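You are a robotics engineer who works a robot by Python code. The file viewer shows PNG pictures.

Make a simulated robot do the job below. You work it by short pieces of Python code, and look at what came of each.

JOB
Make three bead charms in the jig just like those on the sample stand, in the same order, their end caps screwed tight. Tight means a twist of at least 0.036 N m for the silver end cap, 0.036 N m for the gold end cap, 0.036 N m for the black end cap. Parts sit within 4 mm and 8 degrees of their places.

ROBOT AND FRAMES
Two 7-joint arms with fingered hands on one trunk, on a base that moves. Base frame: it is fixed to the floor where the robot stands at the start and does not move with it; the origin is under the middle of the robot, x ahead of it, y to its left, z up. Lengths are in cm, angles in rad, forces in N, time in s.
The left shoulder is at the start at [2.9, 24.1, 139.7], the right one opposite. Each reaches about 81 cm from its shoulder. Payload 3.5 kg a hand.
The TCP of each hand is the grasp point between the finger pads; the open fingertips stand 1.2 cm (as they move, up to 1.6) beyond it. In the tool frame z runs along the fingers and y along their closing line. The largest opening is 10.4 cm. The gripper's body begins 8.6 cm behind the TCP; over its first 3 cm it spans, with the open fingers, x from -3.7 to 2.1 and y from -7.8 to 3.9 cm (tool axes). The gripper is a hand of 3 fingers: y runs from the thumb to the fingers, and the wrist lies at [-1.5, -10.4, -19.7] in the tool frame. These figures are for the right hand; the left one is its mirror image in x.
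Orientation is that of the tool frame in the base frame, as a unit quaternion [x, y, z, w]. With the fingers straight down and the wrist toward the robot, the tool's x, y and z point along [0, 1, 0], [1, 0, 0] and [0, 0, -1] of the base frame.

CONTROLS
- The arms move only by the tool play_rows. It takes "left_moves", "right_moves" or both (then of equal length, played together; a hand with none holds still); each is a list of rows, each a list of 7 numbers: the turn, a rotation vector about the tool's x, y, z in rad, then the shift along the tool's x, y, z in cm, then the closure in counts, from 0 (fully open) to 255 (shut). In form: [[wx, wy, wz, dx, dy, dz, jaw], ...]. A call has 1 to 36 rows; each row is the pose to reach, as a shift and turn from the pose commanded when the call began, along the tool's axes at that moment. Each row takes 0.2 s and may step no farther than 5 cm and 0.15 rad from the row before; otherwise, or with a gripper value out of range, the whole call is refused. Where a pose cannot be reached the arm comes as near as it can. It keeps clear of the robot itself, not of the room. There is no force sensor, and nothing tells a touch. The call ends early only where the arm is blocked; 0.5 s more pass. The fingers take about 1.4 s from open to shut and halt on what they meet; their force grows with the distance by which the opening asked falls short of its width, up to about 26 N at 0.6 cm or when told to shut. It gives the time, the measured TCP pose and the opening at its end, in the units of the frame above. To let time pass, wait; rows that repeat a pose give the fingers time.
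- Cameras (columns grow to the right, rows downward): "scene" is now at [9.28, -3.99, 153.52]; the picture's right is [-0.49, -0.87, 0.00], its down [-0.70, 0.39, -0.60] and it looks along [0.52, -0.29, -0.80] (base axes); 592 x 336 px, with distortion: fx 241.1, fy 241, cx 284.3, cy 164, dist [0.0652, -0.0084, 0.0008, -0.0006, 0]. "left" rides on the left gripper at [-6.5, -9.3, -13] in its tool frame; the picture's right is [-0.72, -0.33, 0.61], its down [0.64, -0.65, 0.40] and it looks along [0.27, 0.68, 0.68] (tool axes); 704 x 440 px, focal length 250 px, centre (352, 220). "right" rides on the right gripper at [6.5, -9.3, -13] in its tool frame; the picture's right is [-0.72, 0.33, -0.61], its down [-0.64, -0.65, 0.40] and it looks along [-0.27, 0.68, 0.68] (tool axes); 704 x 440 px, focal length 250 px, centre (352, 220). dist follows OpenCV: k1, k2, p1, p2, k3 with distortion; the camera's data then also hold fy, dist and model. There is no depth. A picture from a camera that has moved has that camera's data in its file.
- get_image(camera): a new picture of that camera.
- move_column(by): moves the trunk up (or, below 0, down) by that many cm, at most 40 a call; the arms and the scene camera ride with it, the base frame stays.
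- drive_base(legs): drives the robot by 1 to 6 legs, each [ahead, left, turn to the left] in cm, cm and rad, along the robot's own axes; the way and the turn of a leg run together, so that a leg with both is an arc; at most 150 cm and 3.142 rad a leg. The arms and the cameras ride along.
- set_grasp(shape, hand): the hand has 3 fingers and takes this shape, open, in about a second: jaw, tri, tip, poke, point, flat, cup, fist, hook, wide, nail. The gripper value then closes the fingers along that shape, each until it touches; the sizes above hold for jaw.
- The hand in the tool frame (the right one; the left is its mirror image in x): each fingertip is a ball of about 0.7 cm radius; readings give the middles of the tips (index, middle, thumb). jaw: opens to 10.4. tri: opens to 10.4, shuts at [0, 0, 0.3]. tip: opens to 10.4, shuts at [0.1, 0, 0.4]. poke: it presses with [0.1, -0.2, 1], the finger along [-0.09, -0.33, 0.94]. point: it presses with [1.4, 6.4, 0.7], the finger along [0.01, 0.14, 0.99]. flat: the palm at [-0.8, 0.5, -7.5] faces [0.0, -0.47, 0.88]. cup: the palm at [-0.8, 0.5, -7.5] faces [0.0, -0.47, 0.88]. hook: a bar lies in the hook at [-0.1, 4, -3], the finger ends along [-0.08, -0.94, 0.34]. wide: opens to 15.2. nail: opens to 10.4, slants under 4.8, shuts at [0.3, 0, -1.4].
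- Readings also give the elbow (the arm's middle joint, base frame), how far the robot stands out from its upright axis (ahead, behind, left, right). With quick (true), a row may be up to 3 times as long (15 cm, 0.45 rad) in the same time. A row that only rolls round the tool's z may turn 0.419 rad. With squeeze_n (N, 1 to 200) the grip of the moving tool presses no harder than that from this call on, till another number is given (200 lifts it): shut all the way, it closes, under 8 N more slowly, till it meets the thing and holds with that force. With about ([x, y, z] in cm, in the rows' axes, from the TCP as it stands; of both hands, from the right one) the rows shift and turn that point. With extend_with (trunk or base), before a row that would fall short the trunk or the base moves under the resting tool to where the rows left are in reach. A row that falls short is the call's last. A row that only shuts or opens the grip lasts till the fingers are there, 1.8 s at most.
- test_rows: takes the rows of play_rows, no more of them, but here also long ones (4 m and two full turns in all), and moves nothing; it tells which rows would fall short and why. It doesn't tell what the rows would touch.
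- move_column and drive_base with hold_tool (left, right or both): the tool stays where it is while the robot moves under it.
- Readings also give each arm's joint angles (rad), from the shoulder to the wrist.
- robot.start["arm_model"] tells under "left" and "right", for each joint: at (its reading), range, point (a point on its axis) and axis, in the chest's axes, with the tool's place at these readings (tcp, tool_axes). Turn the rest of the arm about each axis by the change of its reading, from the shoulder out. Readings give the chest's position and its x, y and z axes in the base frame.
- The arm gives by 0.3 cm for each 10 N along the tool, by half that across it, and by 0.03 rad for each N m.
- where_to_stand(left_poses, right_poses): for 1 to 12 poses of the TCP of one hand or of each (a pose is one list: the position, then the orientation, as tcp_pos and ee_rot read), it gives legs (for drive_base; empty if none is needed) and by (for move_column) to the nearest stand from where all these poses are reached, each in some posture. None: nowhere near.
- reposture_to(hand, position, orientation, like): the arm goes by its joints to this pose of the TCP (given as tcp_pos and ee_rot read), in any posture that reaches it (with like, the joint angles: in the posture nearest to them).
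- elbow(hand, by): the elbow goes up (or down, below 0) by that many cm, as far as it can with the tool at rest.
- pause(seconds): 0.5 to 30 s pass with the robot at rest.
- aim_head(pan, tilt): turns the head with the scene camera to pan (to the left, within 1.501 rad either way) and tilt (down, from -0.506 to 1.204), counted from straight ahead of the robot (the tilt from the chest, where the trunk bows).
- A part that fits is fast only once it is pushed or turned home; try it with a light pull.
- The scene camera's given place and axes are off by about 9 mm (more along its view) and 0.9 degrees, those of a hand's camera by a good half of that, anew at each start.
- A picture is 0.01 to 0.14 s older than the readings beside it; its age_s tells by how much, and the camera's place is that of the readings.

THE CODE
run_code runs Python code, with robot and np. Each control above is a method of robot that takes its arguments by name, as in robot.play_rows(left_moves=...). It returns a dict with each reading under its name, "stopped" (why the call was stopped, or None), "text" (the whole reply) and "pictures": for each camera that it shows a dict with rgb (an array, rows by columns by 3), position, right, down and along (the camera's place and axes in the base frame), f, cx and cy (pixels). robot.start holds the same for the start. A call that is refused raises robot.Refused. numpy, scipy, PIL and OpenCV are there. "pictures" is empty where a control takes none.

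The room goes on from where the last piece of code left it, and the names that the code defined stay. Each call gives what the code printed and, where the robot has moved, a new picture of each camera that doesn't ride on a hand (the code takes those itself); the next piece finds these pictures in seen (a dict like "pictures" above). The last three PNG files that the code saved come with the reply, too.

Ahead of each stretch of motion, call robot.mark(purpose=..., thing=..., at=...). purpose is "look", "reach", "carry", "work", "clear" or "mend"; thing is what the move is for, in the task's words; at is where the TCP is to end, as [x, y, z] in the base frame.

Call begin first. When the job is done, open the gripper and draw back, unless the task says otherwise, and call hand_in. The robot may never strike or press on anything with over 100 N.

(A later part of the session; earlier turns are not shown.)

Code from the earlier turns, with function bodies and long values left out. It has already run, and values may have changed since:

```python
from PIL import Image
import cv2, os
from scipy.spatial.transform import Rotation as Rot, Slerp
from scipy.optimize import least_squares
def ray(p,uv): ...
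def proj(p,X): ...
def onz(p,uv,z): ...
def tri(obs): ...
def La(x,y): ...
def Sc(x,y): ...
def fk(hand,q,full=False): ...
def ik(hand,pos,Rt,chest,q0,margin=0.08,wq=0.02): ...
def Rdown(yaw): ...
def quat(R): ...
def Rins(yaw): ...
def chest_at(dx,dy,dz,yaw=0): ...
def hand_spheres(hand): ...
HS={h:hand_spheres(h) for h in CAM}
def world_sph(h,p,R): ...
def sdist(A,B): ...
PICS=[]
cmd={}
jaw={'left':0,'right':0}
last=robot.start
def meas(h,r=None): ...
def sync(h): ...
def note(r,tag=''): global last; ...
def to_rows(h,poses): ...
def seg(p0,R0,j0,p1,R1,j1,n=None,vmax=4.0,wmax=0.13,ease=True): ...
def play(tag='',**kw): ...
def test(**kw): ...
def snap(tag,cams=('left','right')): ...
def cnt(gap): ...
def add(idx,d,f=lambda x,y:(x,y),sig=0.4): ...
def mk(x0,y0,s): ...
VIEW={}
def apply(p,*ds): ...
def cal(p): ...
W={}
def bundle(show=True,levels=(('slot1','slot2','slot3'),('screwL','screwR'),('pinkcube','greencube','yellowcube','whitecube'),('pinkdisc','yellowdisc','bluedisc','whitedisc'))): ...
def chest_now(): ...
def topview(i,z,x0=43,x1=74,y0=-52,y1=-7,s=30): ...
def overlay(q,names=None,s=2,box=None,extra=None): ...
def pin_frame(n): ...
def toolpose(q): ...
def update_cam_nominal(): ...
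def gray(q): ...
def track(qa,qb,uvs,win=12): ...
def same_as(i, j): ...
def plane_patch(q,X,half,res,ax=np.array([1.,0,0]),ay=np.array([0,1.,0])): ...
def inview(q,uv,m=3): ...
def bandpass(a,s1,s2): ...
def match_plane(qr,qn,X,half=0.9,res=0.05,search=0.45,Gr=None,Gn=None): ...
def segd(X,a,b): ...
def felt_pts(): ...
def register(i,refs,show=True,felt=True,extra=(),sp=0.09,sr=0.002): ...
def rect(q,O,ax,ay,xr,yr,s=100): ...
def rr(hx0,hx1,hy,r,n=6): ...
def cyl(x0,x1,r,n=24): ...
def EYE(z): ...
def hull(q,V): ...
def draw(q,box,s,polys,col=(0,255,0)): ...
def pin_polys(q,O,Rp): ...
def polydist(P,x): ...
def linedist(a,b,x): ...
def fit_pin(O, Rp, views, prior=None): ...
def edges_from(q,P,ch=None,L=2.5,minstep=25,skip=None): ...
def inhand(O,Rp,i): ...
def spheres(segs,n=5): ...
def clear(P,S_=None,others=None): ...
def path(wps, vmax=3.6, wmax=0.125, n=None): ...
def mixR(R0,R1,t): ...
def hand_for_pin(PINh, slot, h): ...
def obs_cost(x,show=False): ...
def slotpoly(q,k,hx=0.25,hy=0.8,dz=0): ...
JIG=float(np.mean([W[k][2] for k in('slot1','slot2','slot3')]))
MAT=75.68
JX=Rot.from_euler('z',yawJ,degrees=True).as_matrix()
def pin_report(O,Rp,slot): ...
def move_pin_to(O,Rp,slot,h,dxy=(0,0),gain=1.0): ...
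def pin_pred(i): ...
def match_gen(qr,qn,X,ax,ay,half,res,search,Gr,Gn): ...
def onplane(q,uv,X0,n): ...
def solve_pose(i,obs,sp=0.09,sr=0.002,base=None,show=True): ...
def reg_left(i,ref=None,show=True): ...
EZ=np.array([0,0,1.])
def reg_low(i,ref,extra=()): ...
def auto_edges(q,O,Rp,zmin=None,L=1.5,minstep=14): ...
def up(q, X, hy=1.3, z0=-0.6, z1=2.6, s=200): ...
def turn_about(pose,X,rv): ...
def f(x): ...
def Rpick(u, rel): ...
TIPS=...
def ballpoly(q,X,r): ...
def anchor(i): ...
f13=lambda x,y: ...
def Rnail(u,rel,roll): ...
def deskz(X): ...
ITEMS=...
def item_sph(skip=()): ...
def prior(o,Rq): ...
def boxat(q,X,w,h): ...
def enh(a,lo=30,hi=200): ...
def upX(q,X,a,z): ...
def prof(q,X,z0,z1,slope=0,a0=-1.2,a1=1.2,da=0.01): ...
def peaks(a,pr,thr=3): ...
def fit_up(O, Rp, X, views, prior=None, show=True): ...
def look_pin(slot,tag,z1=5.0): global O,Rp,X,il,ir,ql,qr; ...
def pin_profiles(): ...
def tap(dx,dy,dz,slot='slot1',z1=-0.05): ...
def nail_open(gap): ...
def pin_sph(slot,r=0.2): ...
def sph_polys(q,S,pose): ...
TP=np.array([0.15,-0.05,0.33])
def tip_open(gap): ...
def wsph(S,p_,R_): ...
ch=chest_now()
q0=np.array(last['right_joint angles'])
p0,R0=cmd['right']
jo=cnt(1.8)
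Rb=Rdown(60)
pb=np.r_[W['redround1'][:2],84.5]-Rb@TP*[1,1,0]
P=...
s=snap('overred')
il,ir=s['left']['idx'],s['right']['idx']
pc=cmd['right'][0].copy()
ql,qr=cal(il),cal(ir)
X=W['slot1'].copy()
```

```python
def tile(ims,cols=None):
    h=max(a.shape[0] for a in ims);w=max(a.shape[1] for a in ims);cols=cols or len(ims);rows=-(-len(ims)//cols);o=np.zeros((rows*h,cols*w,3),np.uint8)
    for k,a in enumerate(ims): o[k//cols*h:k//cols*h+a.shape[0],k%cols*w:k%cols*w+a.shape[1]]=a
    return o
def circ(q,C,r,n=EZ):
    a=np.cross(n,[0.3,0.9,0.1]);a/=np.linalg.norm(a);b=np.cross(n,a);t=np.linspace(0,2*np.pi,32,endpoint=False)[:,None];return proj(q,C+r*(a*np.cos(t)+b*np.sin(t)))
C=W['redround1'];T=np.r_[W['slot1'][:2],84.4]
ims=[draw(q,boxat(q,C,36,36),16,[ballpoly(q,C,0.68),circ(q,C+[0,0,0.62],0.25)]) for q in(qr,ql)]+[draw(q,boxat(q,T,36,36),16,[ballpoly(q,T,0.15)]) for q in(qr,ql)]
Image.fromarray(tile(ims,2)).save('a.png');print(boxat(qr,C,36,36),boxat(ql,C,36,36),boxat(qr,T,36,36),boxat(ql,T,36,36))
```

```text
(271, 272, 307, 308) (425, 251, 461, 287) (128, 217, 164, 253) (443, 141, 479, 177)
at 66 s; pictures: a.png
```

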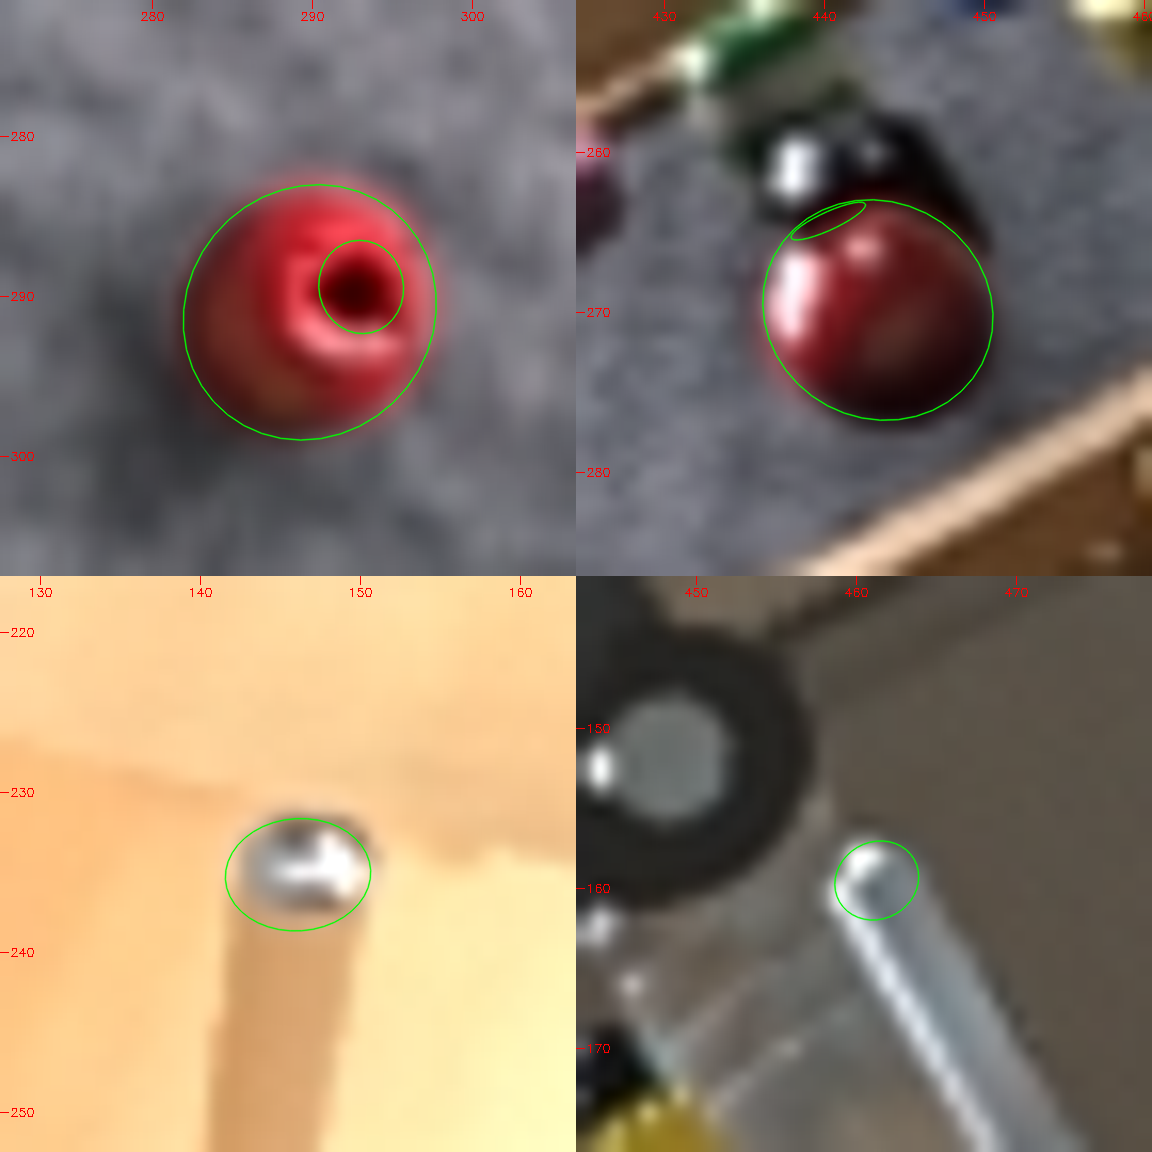

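```python
TIP={'slot1':np.r_[W['slot1'][:2],84.55]}
REFS=[11,6,17,29,31,43,69]
def hand_at(C,R_,z=None):
    C=np.array(C,float)
    if z is not None: C[2]=z
    return C-R_@TP
def look(tag,felt=True):
    global ql,qr,il,ir
    pc=cmd['right'][0].copy();Rc=cmd['right'][1].copy();s=snap(tag);il,ir=s['left']['idx'],s['right']['idx']
    reg_left(il);register(ir,REFS);anchor(ir);ql,qr=cal(il),cal(ir);print('pics',il,ir,'cam-based err',cmd['right'][0]-pc,'rot',np.degrees(Rot.from_matrix(cmd['right'][1]@Rc.T).as_rotvec()),'tips',last['right_fingertips'])
def tips_world(off=(0.15,-0.1,-0.2)):
    t=np.array(last['right_fingertips'])[[0,2]]+off;return t@cmd['right'][1].T+cmd['right'][0]
jo=cnt(2.1);p0,R0=cmd['right'];Rb=Rdown(60);pg=hand_at(W['redround1'],Rb,MAT+1.05)
P=[(p0+(pg-p0)*t,mixR(R0,Rb,t),jo) for t in(0.06,0.2,0.38,0.56,0.73,0.88,0.97,1)]
robot.mark(purpose='reach',thing='red round bead',at=[float(v) for v in pg])
play('atbead',right=P);look('atbead')
C=W['redround1'];tw=tips_world((0,0,0));print(tw)
ims=[draw(q,boxat(q,C,70,70),10,[ballpoly(q,t,0.7) for t in tw]) for q in(qr,ql)]
Image.fromarray(tile(ims,2)).save('a.png')
```

```text
atbead right t 68.6 pos [ 59.78 -21.5   77.32] err [-0.034  0.099  0.26 ] roterr [-0.004  0.007  0.002] gap 2.29 q [0.97, 0.543, -0.871, 1.557, 1.119, -1.127, -0.367]
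reg 70 left 20 med 0.08 max 0.8 [ 0.008 -0.033  0.031] [-1.749 -1.137 -0.643]
reg 71 right 78 med err 0.26 max 4.54 [-0.237 -0.049  0.11 ] [1.235 3.019 1.625]
pics 70 71 cam-based err [-0.047  0.169  0.182] rot [-0.179  0.218  0.175] tips [[-0.03, 1.59, 0.33], [-0.95, -0.32, -4.8], [0.1, -1.69, 0.26]]
[[ 60.583 -20.066  76.904]
 [ 58.839 -22.847  76.99 ]]
at 69 s; pictures: scene, a.png
```

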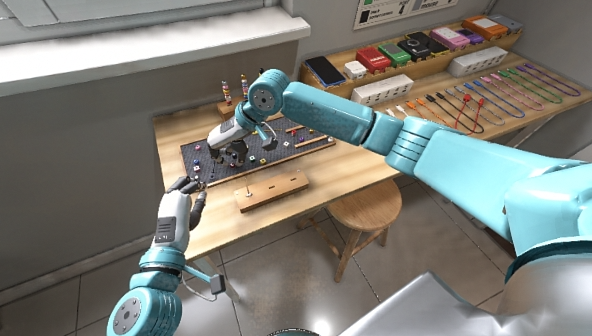

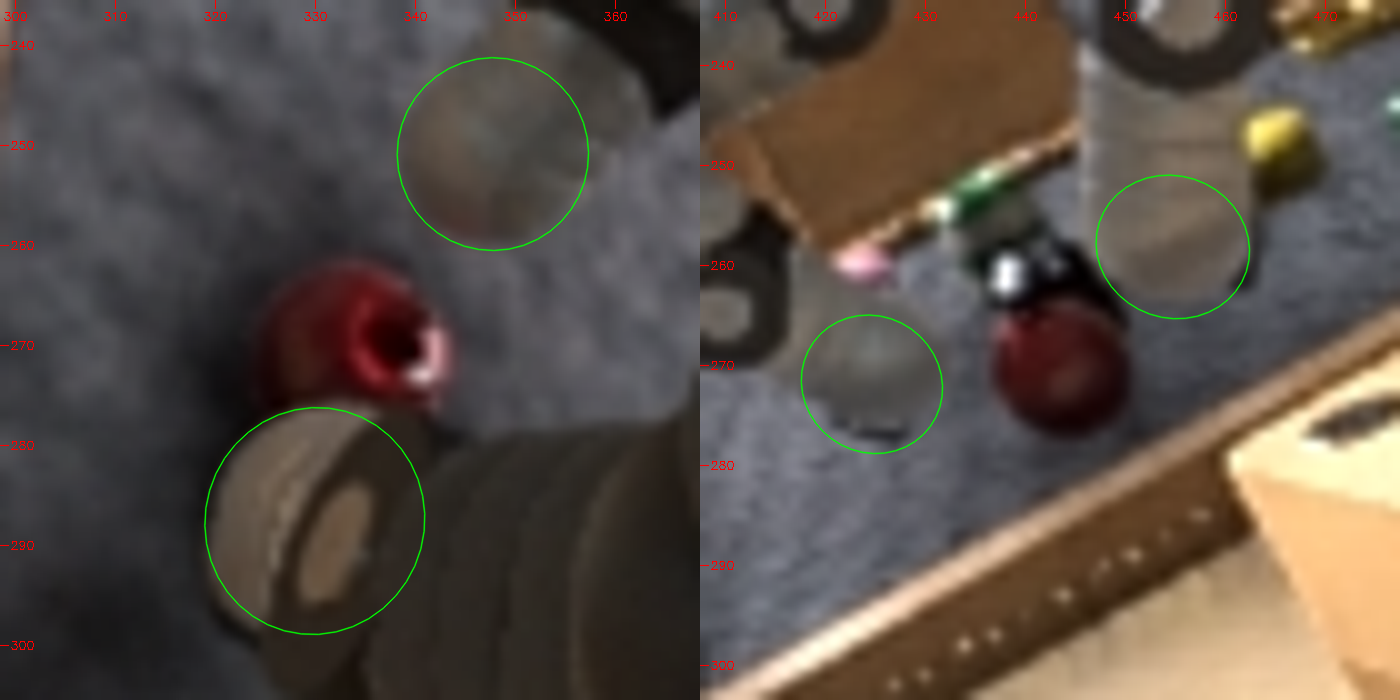

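```python
TP=np.array([0.1,-0.08,0.13])
p0,R0=cmd['right'];pg=hand_at(W['redround1'],R0,76.47);print(pg-p0)
robot.mark(purpose='reach',thing='red round bead',at=[float(v) for v in pg])
play('grip',right=[((p0+pg)/2,R0,jaw['right']),(pg,R0,jaw['right']),(pg,R0,255)],squeeze_n=6)
look('grip');tw=tips_world((0.07,-0.05,-0.17));print(tw)
ims=[draw(q,boxat(q,C,70,70),10,[ballpoly(q,C-[0,0,0.03],0.7),circ(q,C+[0,0,0.58],0.25)]) for q in(qr,ql)]
Image.fromarray(tile(ims,2)).save('a.png')
```

```text
[ 0.019 -0.118 -0.642]
grip right t 70.0 pos [ 59.85 -21.68  76.65] err [ 0.064 -0.133  0.051] roterr [ 0.002 -0.001  0.001] gap 0.57 q [0.962, 0.541, -0.869, 1.545, 1.121, -1.112, -0.382]
reg 72 left 20 med 0.11 max 0.68 [-0.004 -0.034  0.017] [-1.907 -1.325 -0.622]
reg 73 right 74 med err 0.27 max 4.14 [-0.216  0.03   0.012] [ 0.983  1.295 -0.247]
pics 72 73 cam-based err [0.101 0.059 0.168] rot [ 0.23  -0.271  0.018] tips [[0.13, 1.3, 0.52], [-0.89, -0.3, -4.69], [-0.07, -1.17, 0.33]]
[[ 60.335 -20.304  76.419]
 [ 59.281 -22.547  76.606]]
at 70 s; pictures: scene, a.png
```

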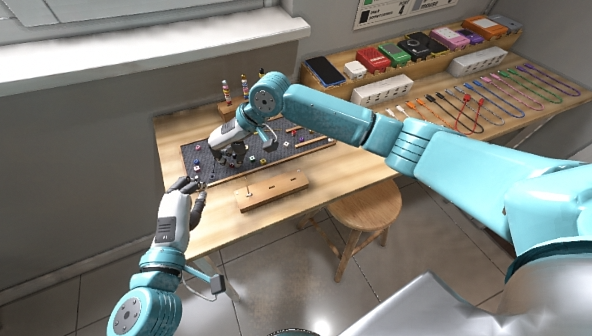

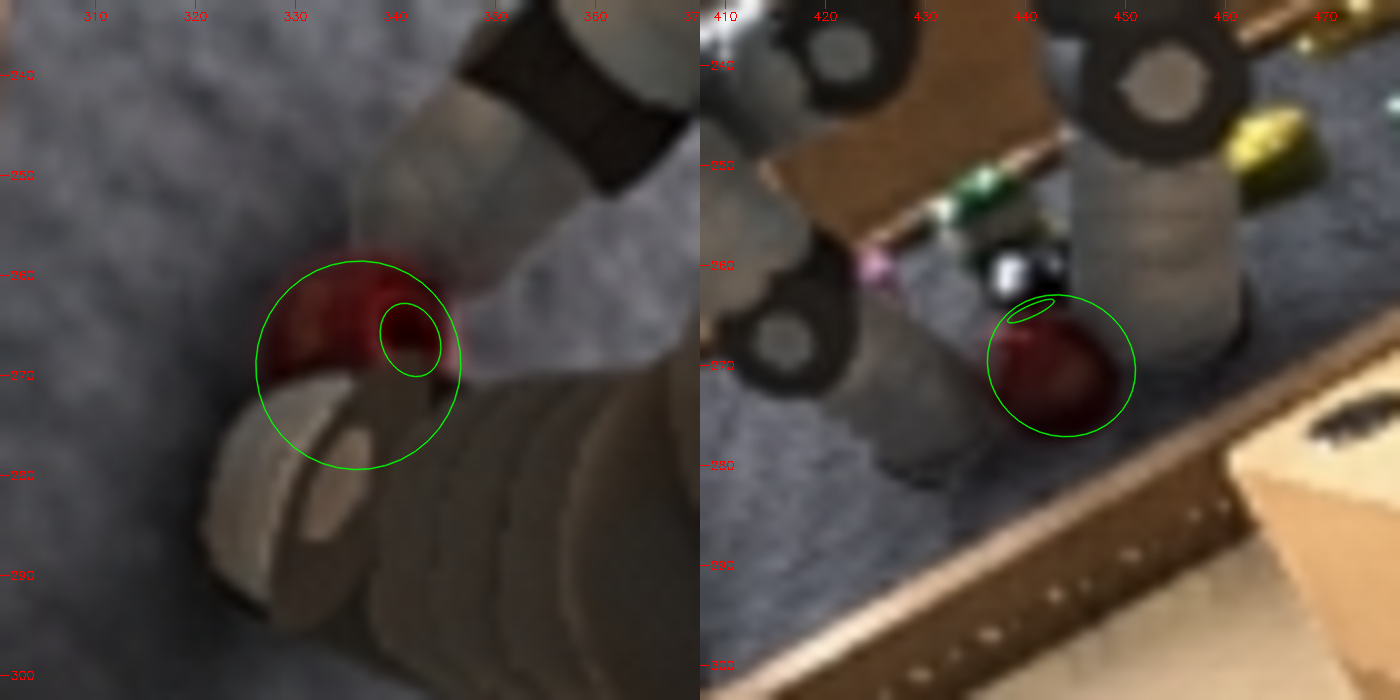

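```python
def carry_path(B,target,R1,top=None,j=255):
    p0,R0=cmd['right'];p1=np.array(target)-R1@B;d=(p1-p0)*[1,1,0];L=np.linalg.norm(d);u=d/L;top=p1[2]+0.7 if top is None else top
    w=[(p0,R0,j),(p0+[0,0,2.2]+u*0.05,R0,j),(np.r_[(p0+d*0.35)[:2],p0[2]+0.75*(top-p0[2])],mixR(R0,R1,0.35),j),(np.r_[(p1-u*min(2.5,L*0.3))[:2],top],mixR(R0,R1,0.9),j),(p1,R1,j)]
    return path(w,vmax=3.0,wmax=0.12)
p0,R0=cmd['right'];B=R0.T@(np.array([59.72,-21.46,76.35])-p0);print(B)
CUR='red round bead';P=carry_path(B,TIP['slot1']+[0,0,0.63+0.5],Rdown(60));print(len(P),clear(P,S_=tip_open(1.3),others=pin_sph('slot1')))
robot.mark(purpose='carry',thing=CUR,at=[float(v) for v in P[-1][0]])
play('carry',right=P);look('over')
def show_over(slot,r=0.7,hh=0.62):
    T=TIP[slot];C=cmd['right'][0]+cmd['right'][1]@B;print('bead rel tip',C-T)
    a=draw(qr,boxat(qr,T+[0,0,0.3],64,64),12,[ballpoly(qr,C,r),circ(qr,C+[0,0,hh],0.25),ballpoly(qr,T-[0,0,.15],0.15)])
    b=up(ql,T,hy=1.6,z0=-1.1,z1=2.1,s=240)
    Image.fromarray(tile([a,b])).save('a.png');print(boxat(qr,T+[0,0,0.3],64,64))
show_over('slot1')
```

```text
[ 0.159 -0.059  0.417]
7 [[0.9 3.3 5.8 8.  8.2 8.  7.6]
 [6.7 6.7 5.9 5.2 5.3 5.2 5.1]
 [6.9 7.1 5.9 4.2 2.5 1.1 0.9]]
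carry right t 72.0 pos [ 49.35 -21.78  86.18] err [-0.015 -0.245  0.083] roterr [-0.005  0.003 -0.   ] gap 0.81 q [0.946, 0.766, -0.817, 2.149, 1.119, -1.307, 0.028]
reg 74 left 24 med 0.09 max 0.66 [-0.007 -0.035  0.032] [-1.931 -1.202 -0.567]
reg 75 right 38 med err 0.15 max 1.5 [-0.049  0.083  0.075] [ 0.582 -0.177  0.107]
pics 74 75 cam-based err [ 0.01  -0.117 -0.065] rot [-0.347  0.11   0.134] tips [[0.08, 1.14, 0.38], [-0.87, -0.35, -5.8], [-0.07, -1.17, 0.33]]
bead rel tip [ 0.009 -0.12   1.066]
(298, 236, 362, 300)
at 72 s; pictures: scene, a.png
```

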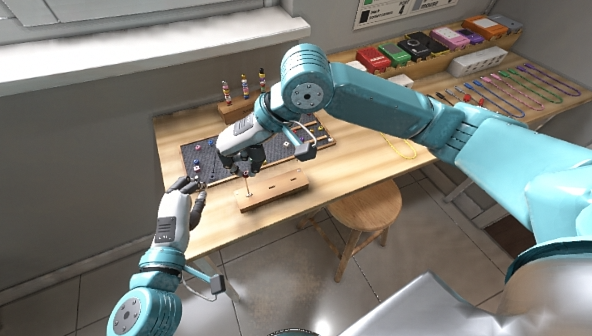

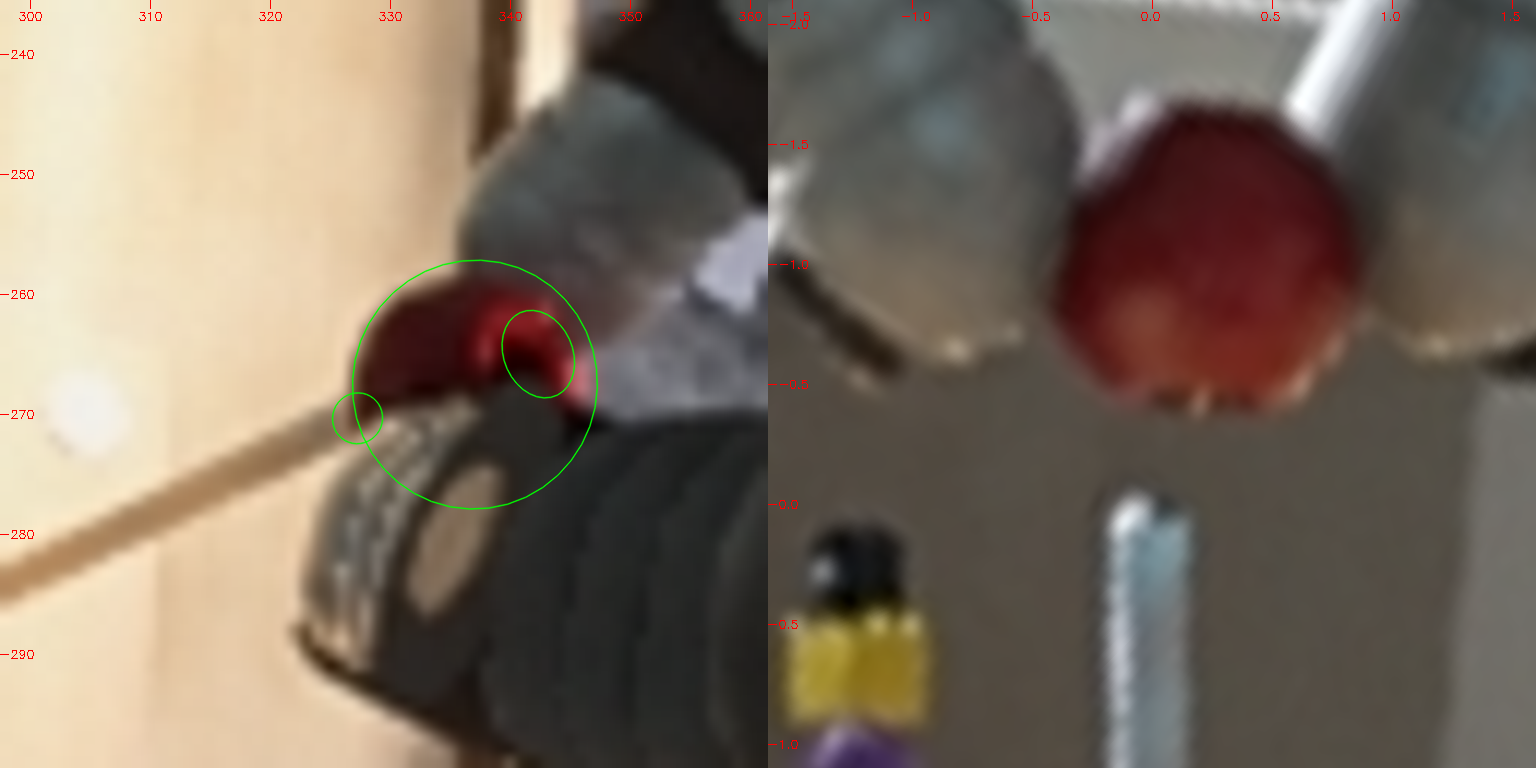

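```python
def toup(q,X,P_):
    v=(np.array(X)-q['position'])*[1,1,0];v/=np.linalg.norm(v);ax=np.array([v[1],-v[0],0]);d=np.atleast_2d(P_)-q['position']
    t=((np.array(X)-q['position'])@v)/(d@v);Y=q['position']+d*t[:,None]-X;return np.c_[Y@ax,Y[:,2]]
def fit_bead(slot,az,hole=None,hh=0.55,outline=None,r=0.68,tilt=None,sz=0.03):
    # az: (a,z) of the centre in the upright left view; hole: right-picture pixel of the top hole; tilt: lean seen from the left camera (deg, + = top to the right)
    T=TIP[slot];C0=cmd['right'][0]+cmd['right'][1]@B
    def ax_(x): n=np.array([x[3],x[4],1.]);return n/np.linalg.norm(n)
    def f(x):
        C=C0+x[:3];n=ax_(x);res=list(x[:3]/0.4)+list(x[3:]/(0.12 if outline is not None else 0.03))+list((toup(ql,T,C)[0]-az)/[0.02,sz])
        if hole is not None: res+=list((proj(qr,C+n*hh)-hole)/0.4)
        if outline is not None:
            for uv in outline:
                d=ray(qr,uv);d=d[1] if isinstance(d,tuple) else d;d=d/np.linalg.norm(d);v=C-qr['position'];res.append((np.linalg.norm(v-d*(v@d))-r)/0.03)
        if tilt is not None: e=toup(ql,T,[C,C+n]);res.append((np.degrees(e[1,0]-e[0,0])-tilt)/2)
        return np.array(res)
    s=least_squares(f,np.zeros(5));C=C0+s.x[:3];n=ax_(s.x);sd=np.sqrt(np.diag(np.linalg.inv(s.jac.T@s.jac)))
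    print('bead rel tip',C-T,'lean deg',np.degrees(s.x[3:]),'sd',sd[:3],np.degrees(sd[3:]),'res',s.fun[5:].round(1),'in hand',cmd['right'][1].T@(C-cmd['right'][0]));return C,n
f_=mk(298,236,12)
C,n=fit_bead('slot1',(0.265,1.03),hole=f_(522,370),outline=[f_(*p) for p in[(349,400),(360,355),(388,312),(430,283),(465,273),(598,390)]],tilt=2)
a=draw(qr,(310,245,360,295),20,[ballpoly(qr,C,.68),circ(qr,C+n*0.55,0.22,n),circ(qr,C+n*0.6,0.35,n)]);Image.fromarray(a).save('a.png')
```

```text
bead rel tip [-0.069 -0.238  1.105] lean deg [-3.059  0.89 ] sd [0.018 0.015 0.023] [2.605 2.217] res [-1.8  2.  -0.2  0.5 -0.  -0.3  0.   0.6  1.3  1.9 -0.4] in hand [ 0.168 -0.201  0.379]
at 72 s; pictures: a.png
```

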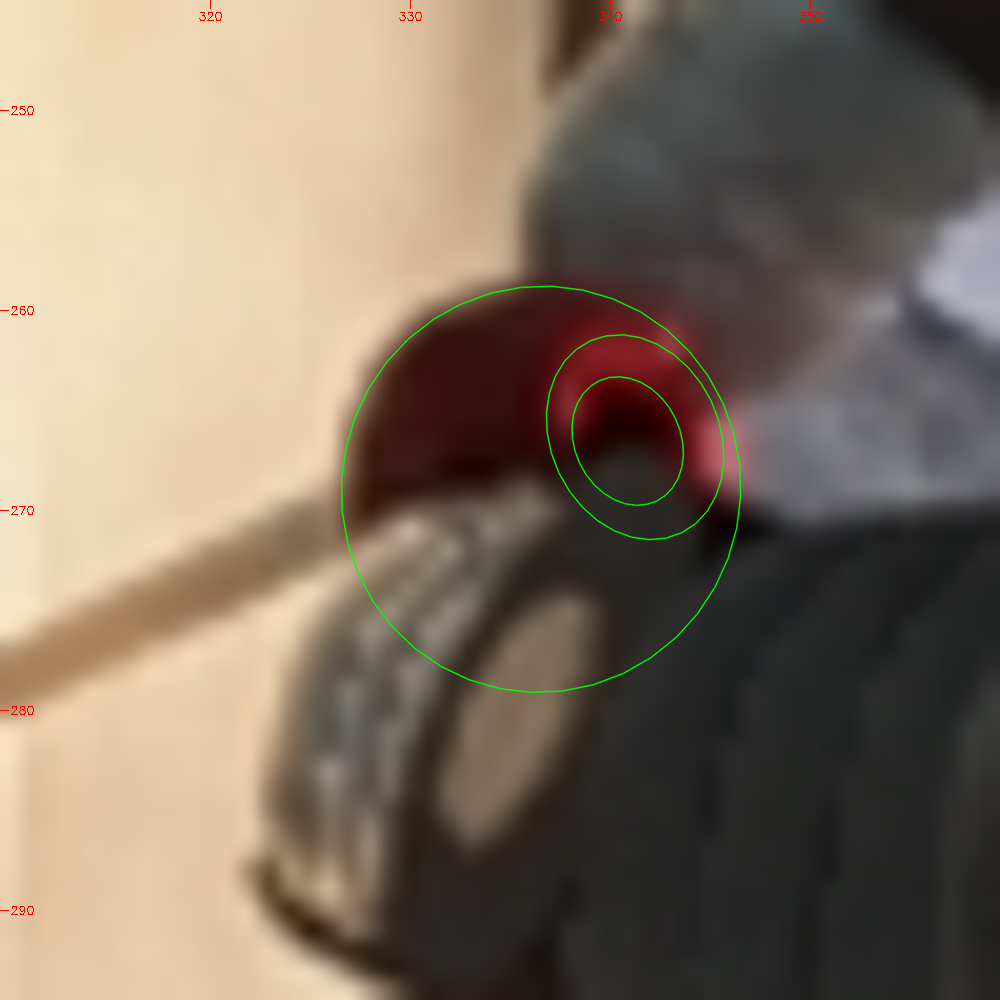

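```python
C,n=fit_bead('slot1',(0.265,1.03),hole=f_(522,370),outline=[f_(*p) for p in[(349,400),(360,355),(388,312),(430,283),(465,273),(598,390)]],tilt=2,sz=0.1)
B=cmd['right'][1].T@(C-cmd['right'][0])
def thread_rows(slot,C,zend,zc=None):
    p0,R0=cmd['right'];d=(TIP[slot]-C)*[1,1,0];zc=(C-TIP[slot])[2] if zc is None else zc;dz=zend-zc
    return [(p0+d+[0,0,-0.08],R0,255),(p0+d+[0,0,dz*0.35],R0,255),(p0+d+[0,0,dz*0.7],R0,255),(p0+d+[0,0,dz],R0,255)]
P=thread_rows('slot1',C,0.1,1.03)
robot.mark(purpose='carry',thing=CUR,at=[float(v) for v in P[-1][0]])
play('thread',right=P);look('thread');show_over('slot1')
```

```text
bead rel tip [-0.106 -0.245  1.188] lean deg [-3.639  0.249] sd [0.022 0.015 0.037] [2.598 2.228] res [-0.4  1.5  0.3 -0.1  0.4 -0.1 -0.1  0.1  0.5  1.1  0. ] in hand [ 0.197 -0.225  0.296]
thread right t 73.2 pos [ 49.32 -21.54  84.96] err [-0.161 -0.133 -0.143] roterr [-0.001  0.004 -0.009] gap 0.81 q [0.925, 0.756, -0.833, 2.136, 1.087, -1.288, 0.028]
reg 76 left 24 med 0.09 max 0.26 [ 0.009 -0.037  0.043] [-1.918 -1.18  -0.693]
reg 77 right 41 med err 0.12 max 1.6 [-0.015  0.056  0.092] [ 1.643  0.131 -1.107]
pics 76 77 cam-based err [-0.079  0.008 -0.226] rot [ 0.074  0.177 -0.351] tips [[0.08, 1.14, 0.38], [-0.87, -0.35, -5.8], [-0.07, -1.17, 0.33]]
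bead rel tip [-0.08   0.01   0.033]
(308, 235, 372, 299)
at 73 s; pictures: scene, a.png
```

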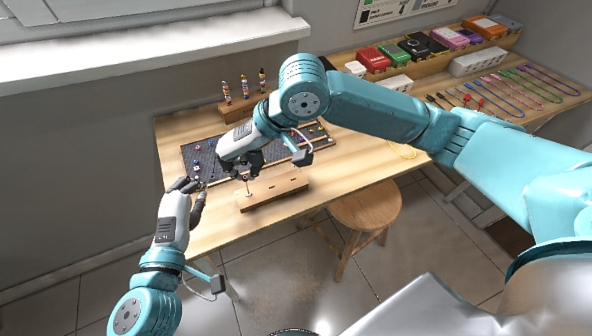

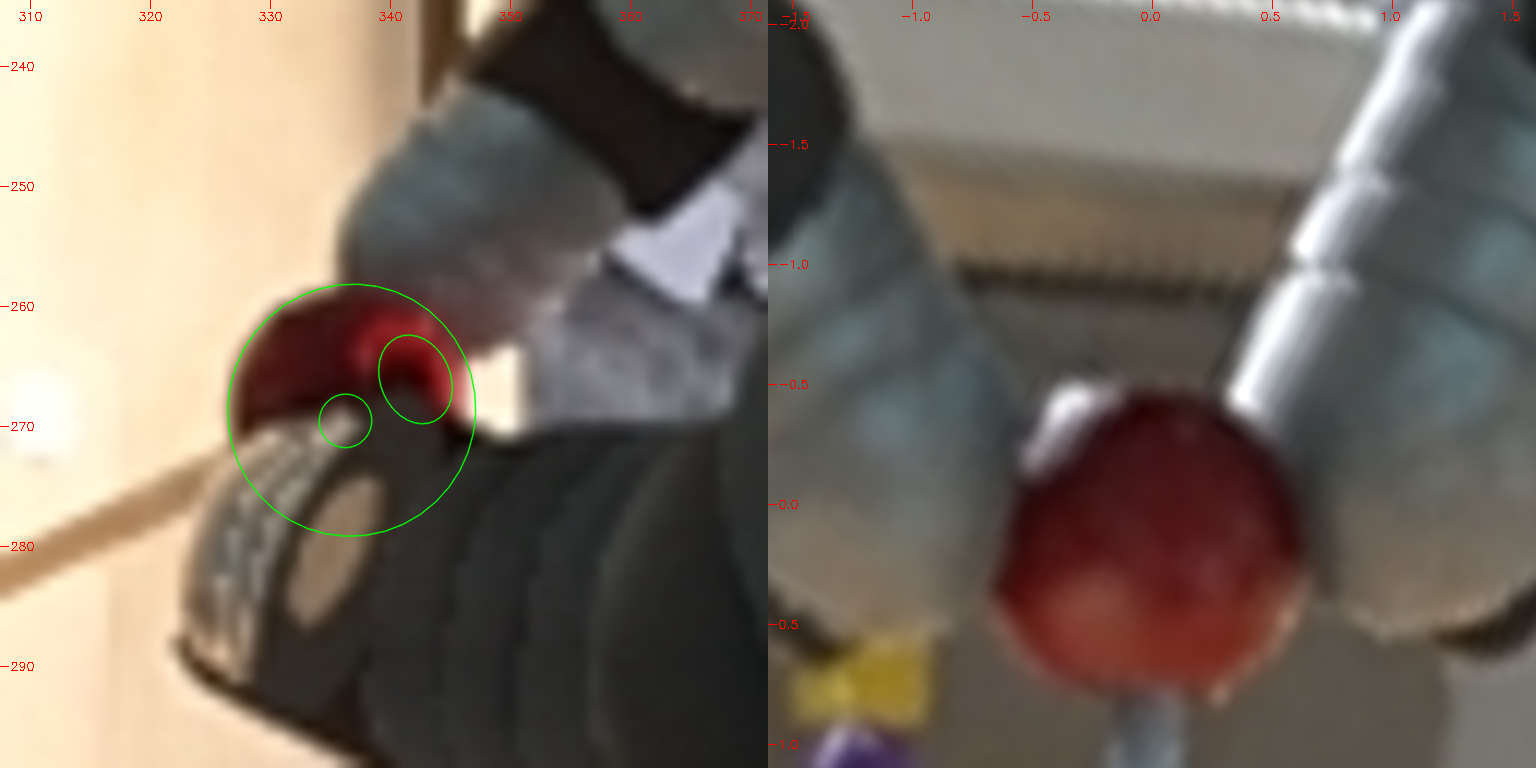

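```python
def views_of(C,minres=10,last_n=80):
    out=[]
    for i in range(max(0,len(PICS)-last_n),len(PICS)):
        if PICS[i]['cam']!='right' or i not in VIEW: continue
        q=cal(i);d=C-q['position']
        if d@q['along']<3: continue
        u,v=proj(q,C)
        if 12<u<692 and 12<v<428 and d[2]<-6: out.append(i)
    return out
def patch(i,C,z,half=1.5,s=120):
    a=rect(cal(i),np.r_[C[:2],z],np.array([0,-1,0.]),np.array([-1,0,0.]),(-half,half),(-half,half),s);h=a.shape[0]//2
    cv2.drawMarker(a,(h,h),(0,255,0),cv2.MARKER_CROSS,12,1);cv2.putText(a,str(i),(a.shape[1]-40,a.shape[0]-8),0,0.5,(0,255,255),1);return a
C=W['whitecube2'];v=views_of(C);print(C,v)
Image.fromarray(tile([patch(i,C,C[2]) for i in v[-8:]],4)).save('a.png')
```

```text
[ 59.147 -36.791  76.85 ] [2, 4, 6, 11, 13, 17]
at 73 s; pictures: a.png
```

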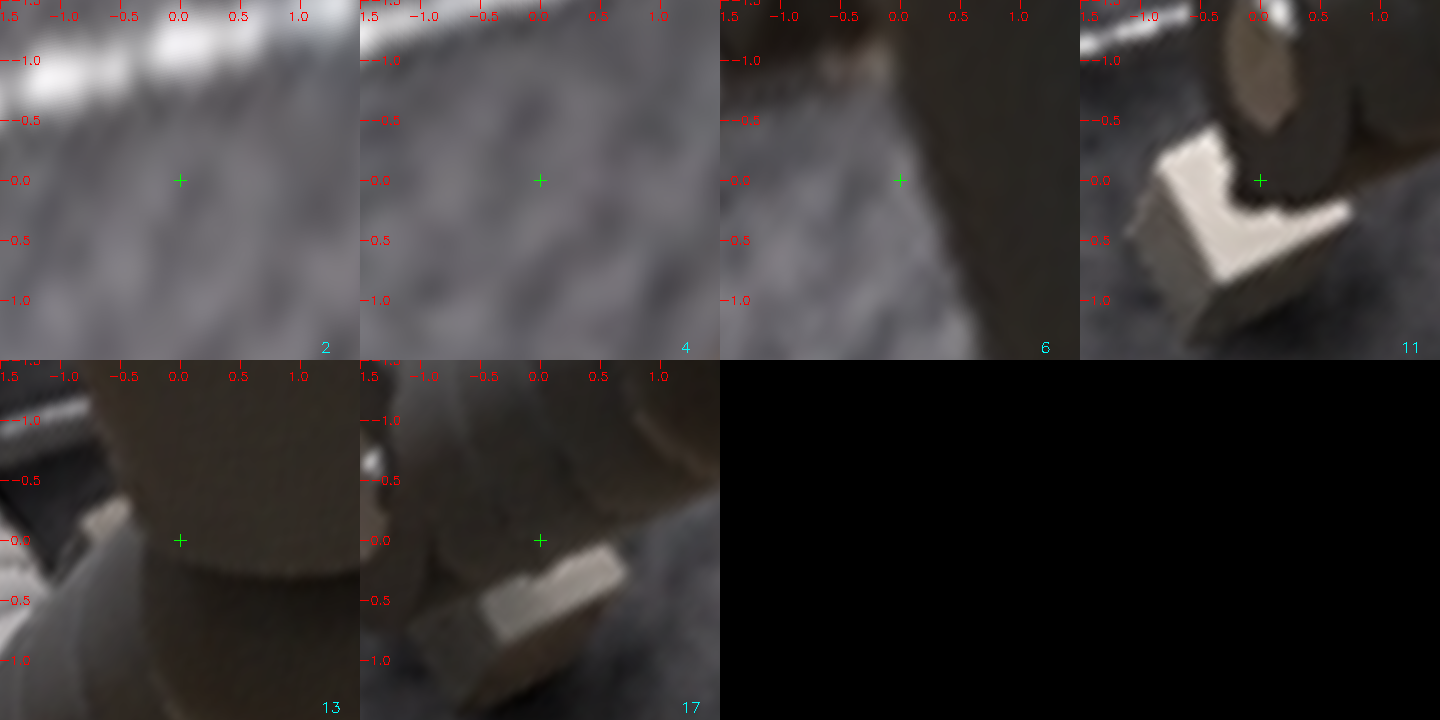

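```python
W['whitecube2']=np.array([59.10,-36.75,76.87]);ITEMS['whitecube2']=W['whitecube2']
Image.fromarray(topview(11,76.44,x0=53,x1=70,y0=-52,y1=-35,s=65)).save('a.png')
Image.fromarray(topview(6,76.44,x0=53,x1=70,y0=-52,y1=-35,s=65)).save('b.png')
```

```text
at 73 s; pictures: a.png, b.png
```

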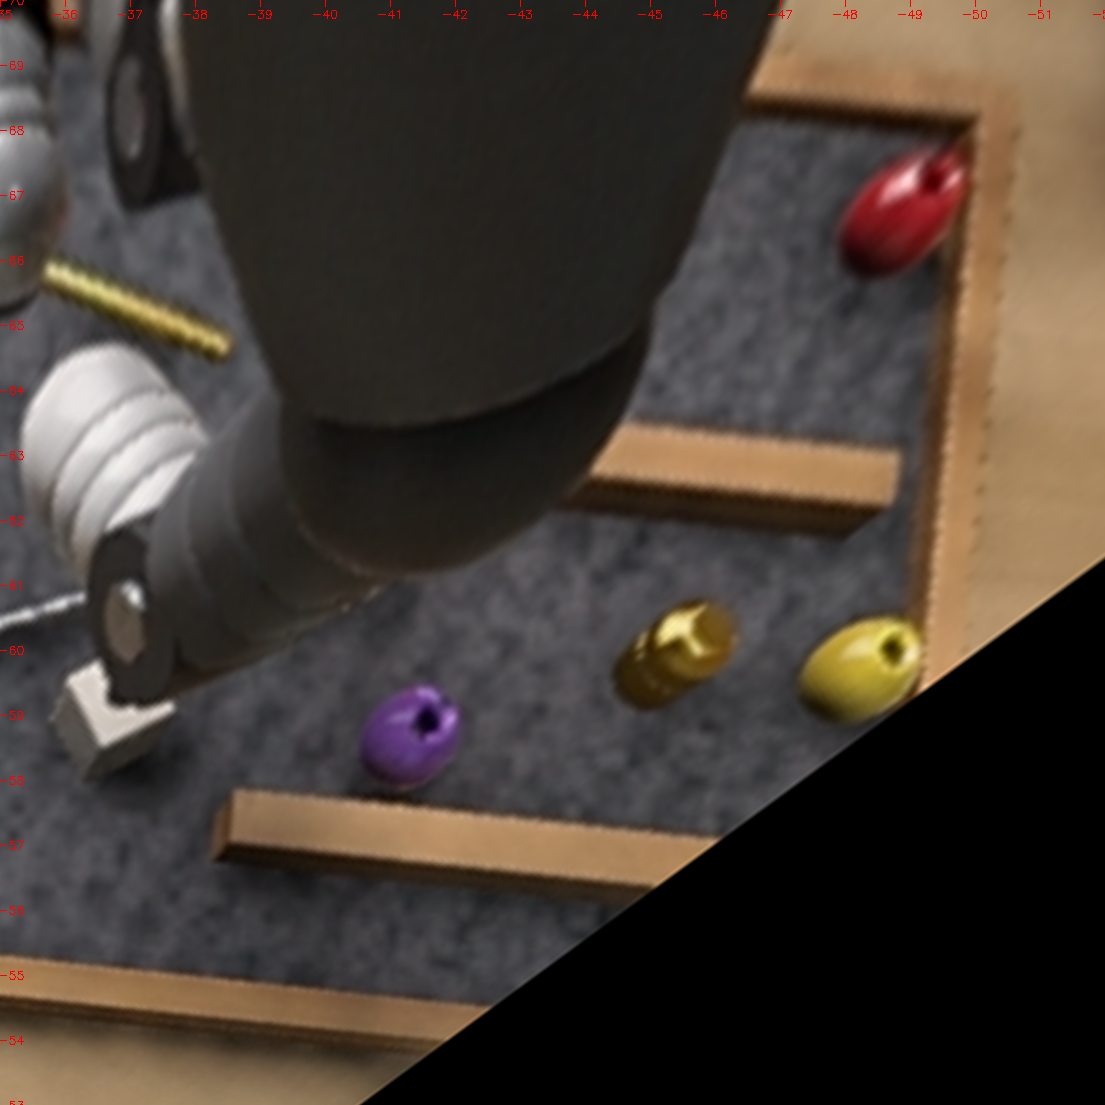

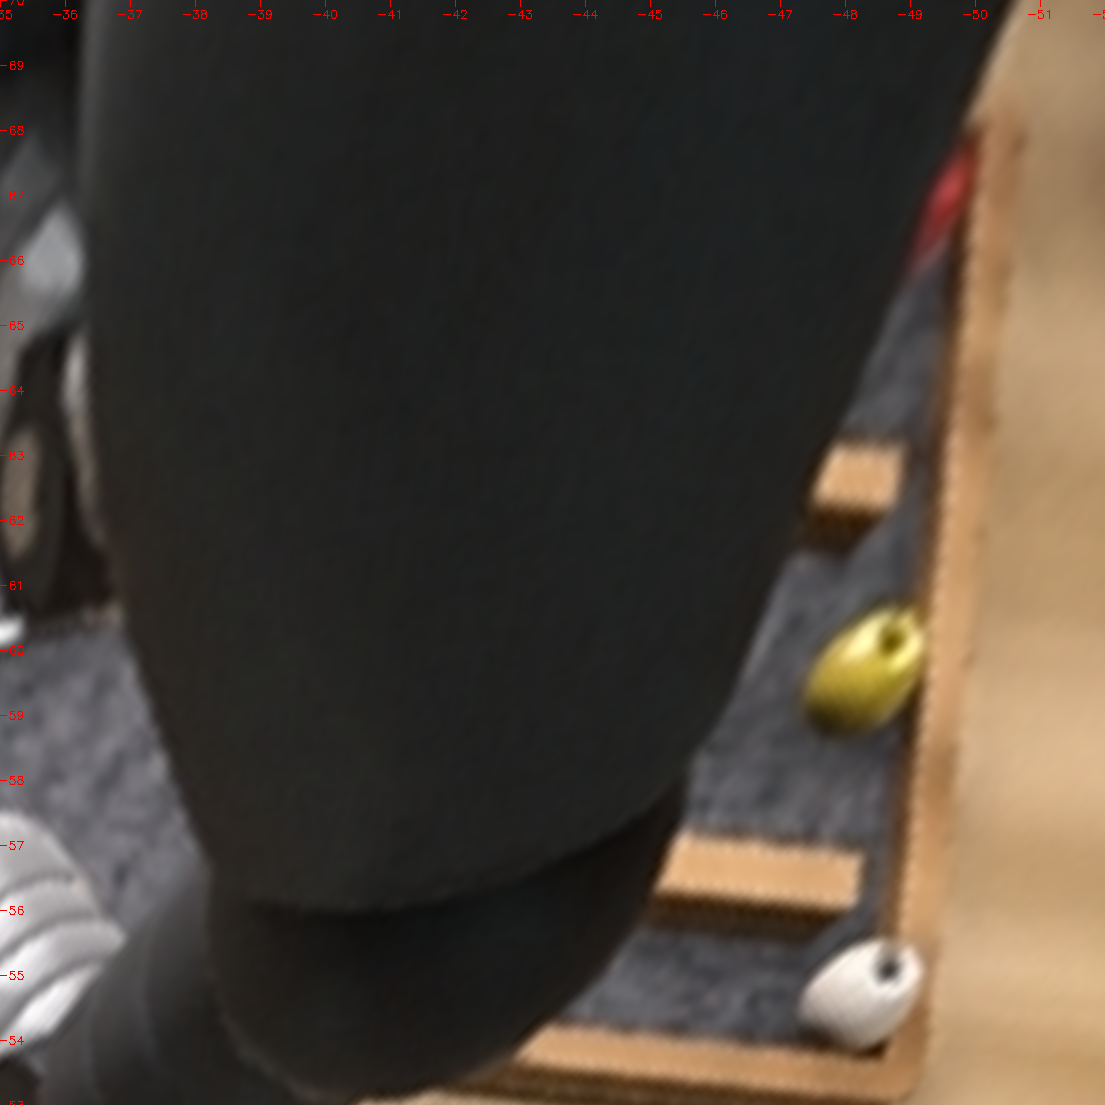

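```python
def mkbox(a,b,w,top):
    a=np.array(a,float);b=np.array(b,float);u=(b-a)/np.linalg.norm(b-a);return ((a+b)/2,u,np.linalg.norm(b-a)/2,w/2,top)
cFL,cFR,cBR,cBL=np.array([57.95,-10.55]),np.array([54.07,-49.0]),np.array([68.65,-50.5]),np.array([72.53,-12.0]);ex,ey=JX[:2,0],JX[:2,1]
BOXES={'d2':mkbox((57.46,-38.58),(56.45,-48.24),0.8,76.44),'d1':mkbox((63.63,-39.15),(62.65,-48.79),0.8,76.44),
'front':mkbox(cFL-ex*.33+ey*.65,cFR-ex*.33-ey*.65,0.66,76.02),'back':mkbox(cBL+ex*.33+ey*.65,cBR+ex*.33-ey*.65,0.66,76.02),'left':mkbox(cFL+ey*.33,cBL+ey*.33,0.66,76.02),'right':mkbox(cFR-ey*.33,cBR-ey*.33,0.66,76.02)}
def boxdist(A,b):
    c,u,hl,hw,top=b;d=A[:,:2]-c;x=np.maximum(abs(d@u)-hl,0);y=np.maximum(abs(d@[-u[1],u[0]])-hw,0);z=np.maximum(A[:,2]-top,0);return (np.sqrt(x*x+y*y+z*z)-A[:,3]).min()
TIPS[[0,25],3]=0.7;TIPS[[1,2,26],3]=0.72;TIPS[:,2]=TIPS[:,2]
def pick_clear(name,yaw,gap,zb,R_=None):
    R_=Rdown(yaw) if R_ is None else R_;p_=np.r_[W[name][:2],zb]-R_@np.array([0.1,0,0.35]);A=wsph(tip_open(gap),p_,R_)
    d={k:boxdist(A,b) for k,b in BOXES.items()};d.update({k:sdist(A,item_sph([j for j in ITEMS if j!=k])) for k in ITEMS if k!=name});k=min(d,key=d.get);return round(float(d[k]),2),k
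ITEMS.pop('redround1',None)
for n,g in(('whitecube2',1.9),('redstripe',2.0),('yellowdisc',2.2),('pinkround',2.0),('silvercap',1.9),('bluedisc',2.2),('yellowround',2.0),('pinkcube',1.9),('bluestripe',2.0),('whiteround',2.0),('goldcap',1.9),('greenstripe',2.0),('redround2',2.0),('whitedisc',2.2),('purpleround',2.0),('yellowcube',1.9),('blackcap',1.9)):
    print(n,' '.join(f"{y}:{pick_clear(n,y,g,76.42)[0]}{pick_clear(n,y,g,76.42)[1][:5]}" for y in range(-15,136,15)))
```

```text
whitecube2 -15:0.85front 0:0.83front 15:0.6d2 30:0.12d2 45:-0.21d2 60:-0.31d2 75:0.06d2 90:0.38purpl 105:0.62redst 120:0.21redst 135:0.29redst
redstripe -15:-0.7d1 0:-0.7d1 15:-0.7d1 30:-0.7d1 45:-0.43d1 60:-0.08d1 75:0.37d1 90:0.47d1 105:-0.02d1 120:-0.35d1 135:-0.67d1
yellowdisc -15:0.31green 0:0.04green 15:0.27green 30:-0.07green 45:-0.53green 60:-0.65green 75:-0.32green 90:0.16green 105:0.12black 120:0.24black 135:0.67black
pinkround -15:0.23back 0:0.23back 15:0.31back 30:0.5back 45:0.62blues 60:0.0blues 75:-0.46blues 90:-0.5blues 105:-0.11blues 120:0.5blues 135:0.5back
silvercap -15:-0.75pinkc 0:-0.47pinkc 15:-0.01pinkc 30:0.33left 45:0.04left 60:-0.15left 75:-0.24left 90:-0.25left 105:-0.18left 120:-0.02left 135:-0.24pinkc
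bluedisc -15:0.14back 0:0.13back 15:0.21back 30:0.39back 45:0.7back 60:1.12back 75:1.2pinkd 90:1.15pinkd 105:1.16back 120:0.7back 135:0.4back
yellowround -15:-0.07d1 0:-0.1d1 15:0.01d1 30:-0.28right 45:-0.35right 60:-0.35right 75:-0.44goldc 90:-0.48goldc 105:-0.35right 120:-0.35right 135:-0.31right
pinkcube -15:-0.85bluer 0:-0.72bluer 15:-0.31bluer 30:0.1bluer 45:0.5left 60:0.3left 75:0.21left 90:0.2left 105:0.28left 120:0.34bluer 135:-0.12silve
bluestripe -15:0.29back 0:0.28back 15:0.37back 30:0.57back 45:0.88pinkr 60:0.37pinkr 75:0.04pinkr 90:0.07pinkr 105:0.42pinkr 120:0.84back 135:0.54back
whiteround -15:-0.25d2 0:-0.69d2 15:-0.7d2 30:-0.7d2 45:-0.47d2 60:-0.34front 75:-0.3right 90:-0.29right 105:-0.35front 120:-0.35front 135:-0.35right
goldcap -15:-0.03d1 0:-0.04d1 15:0.03d2 30:0.2d2 45:0.46yello 60:-0.06yello 75:-0.49yello 90:-0.59yello 105:-0.25yello 120:0.27yello 135:0.13d1
greenstripe -15:-0.55black 0:-0.24black 15:0.16pinkd 30:0.26yello 45:-0.16yello 60:-0.32yello 75:-0.08yello 90:0.4yello 105:0.89yello 120:0.6black 135:0.11black
redround2 -15:-0.18back 0:-0.19back 15:-0.11back 30:-0.17right 45:-0.34right 60:-0.35right 75:-0.35right 90:-0.35right 105:-0.35right 120:-0.35right 135:-0.23right
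whitedisc -15:-0.18back 0:-0.19back 15:-0.1back 30:0.09back 45:0.38back 60:0.77back 75:1.09redro 90:0.94redro 105:0.87back 120:0.45back 135:0.15back
purpleround -15:-0.7d2 0:-0.7d2 15:-0.7d2 30:-0.7d2 45:-0.7d2 60:-0.35d2 75:0.05d2 90:0.15d2 105:-0.29d2 120:-0.66d2 135:-0.7d2
yellowcube -15:-0.33front 0:-0.32front 15:-0.35front 30:-0.4green 45:-0.53green 60:-0.32front 75:-0.03front 90:0.06front 105:-0.27front 120:-0.35front 135:-0.35front
blackcap -15:-0.56green 0:-0.23green 15:0.23green 30:0.71green 45:0.35green 60:0.46green 75:0.93yello 90:0.41yello 105:0.1yello 120:0.16yello 135:-0.13green
at 73 s; pictures: none, as the robot has not moved
```

```python
def reach_path(name,R1,gap,zb,rise=1.3,C=None):
    p0,R0=cmd['right'];j=cnt(gap);p1=hand_at(W[name] if C is None else C,R1,zb);d=(p1-p0)*[1,1,0];L=np.linalg.norm(d);u=d/L
    w=[(p0,R0,j),(p0+[0,0,rise]+u*0.25,R0,j),(p0+d*0.4+[0,0,rise*0.8],mixR(R0,R1,0.4),j),(p1-u*0.8+[0,0,3.8],mixR(R0,R1,0.95),j),(p1+[0,0,1.3],R1,j),(p1,R1,j)]
    return path(w,vmax=3.2,wmax=0.12)
def release(gap):
    p0,R0=cmd['right'];robot.mark(purpose='clear',thing=CUR,at=[float(v) for v in p0]);play('release',right=[(p0,R0,cnt(gap))])
def show_at(name,C=None,s=10):
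    C=W[name] if C is None else C;tw=tips_world((0.07,-0.05,-0.17));print('tips',tw,'mid rel',tw.mean(0)-C)
    ims=[draw(q,boxat(q,C,70,70),s,[ballpoly(q,t,0.7) for t in tw]+[circ(q,C,0.25)]) for q in(qr,ql)]
    X=TIP[SLOT]*[1,1,0]+[0,0,JIG];ims.append(up(ql,X,hy=1.2,z0=-0.4,z1=8.3,s=80));Image.fromarray(np.hstack([tile(ims[:2]),np.pad(ims[2],((0,70*s-ims[2].shape[0]),(0,0),(0,0)))])).save('a.png');print(boxat(qr,C,70,70),boxat(ql,C,70,70))
SLOT='slot1'
P=reach_path('whitecube2',Rdown(23),1.9,76.95);print(len(P),clear(P,S_=tip_open(2.0),others=np.vstack([pin_sph('slot1'),item_sph(['whitecube2'])])))
release(1.9)
CUR='white cube bead';robot.mark(purpose='reach',thing=CUR,at=[float(v) for v in P[-1][0]])
play('reach',right=P);look('at');show_at('whitecube2')
```

```text
9 [[ 7.7  7.7  7.5  8.5  7.4  5.8  3.4  1.  -0. ]
 [ 4.9  6.8  9.6 12.9 15.9 18.6 20.8 20.9 20.6]
 [ 1.2  2.2  5.1  7.4  6.5  6.5  4.5  2.8  2.6]]
release right t 74.7 pos [ 49.32 -21.52  84.99] err [-0.083 -0.121  0.113] roterr [-0.002  0.001 -0.003] gap 1.81 q [0.925, 0.756, -0.833, 2.138, 1.086, -1.288, 0.03]
reach right t 77.0 pos [ 59.12 -36.75  77.37] err [-0.093  0.061  0.29 ] roterr [-0.004 -0.002  0.   ] gap 1.82 q [0.738, 0.89, -0.698, 1.801, 0.857, -1.03, 0.243]
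reg 78 left 22 med 0.12 max 0.53 [-0.001 -0.035  0.033] [-1.928 -1.218 -0.293]
reg 79 right 158 med err 0.17 max 3.72 [ 0.03   0.012 -0.02 ] [ 1.009 -0.085  1.42 ]
pics 78 79 cam-based err [-0.098 -0.026  0.274] rot [-0.169 -0.219  0.035] tips [[0.01, 1.73, 0.45], [-0.87, -0.44, -4.66], [0.0, -1.69, 0.26]]
tips [[ 60.63  -36.106  77.077]
 [ 57.486 -37.453  77.259]] mid rel [-0.042 -0.03   0.298]
(302, 232, 372, 302) (519, 164, 589, 234)
at 77 s; pictures: scene, a.png
```

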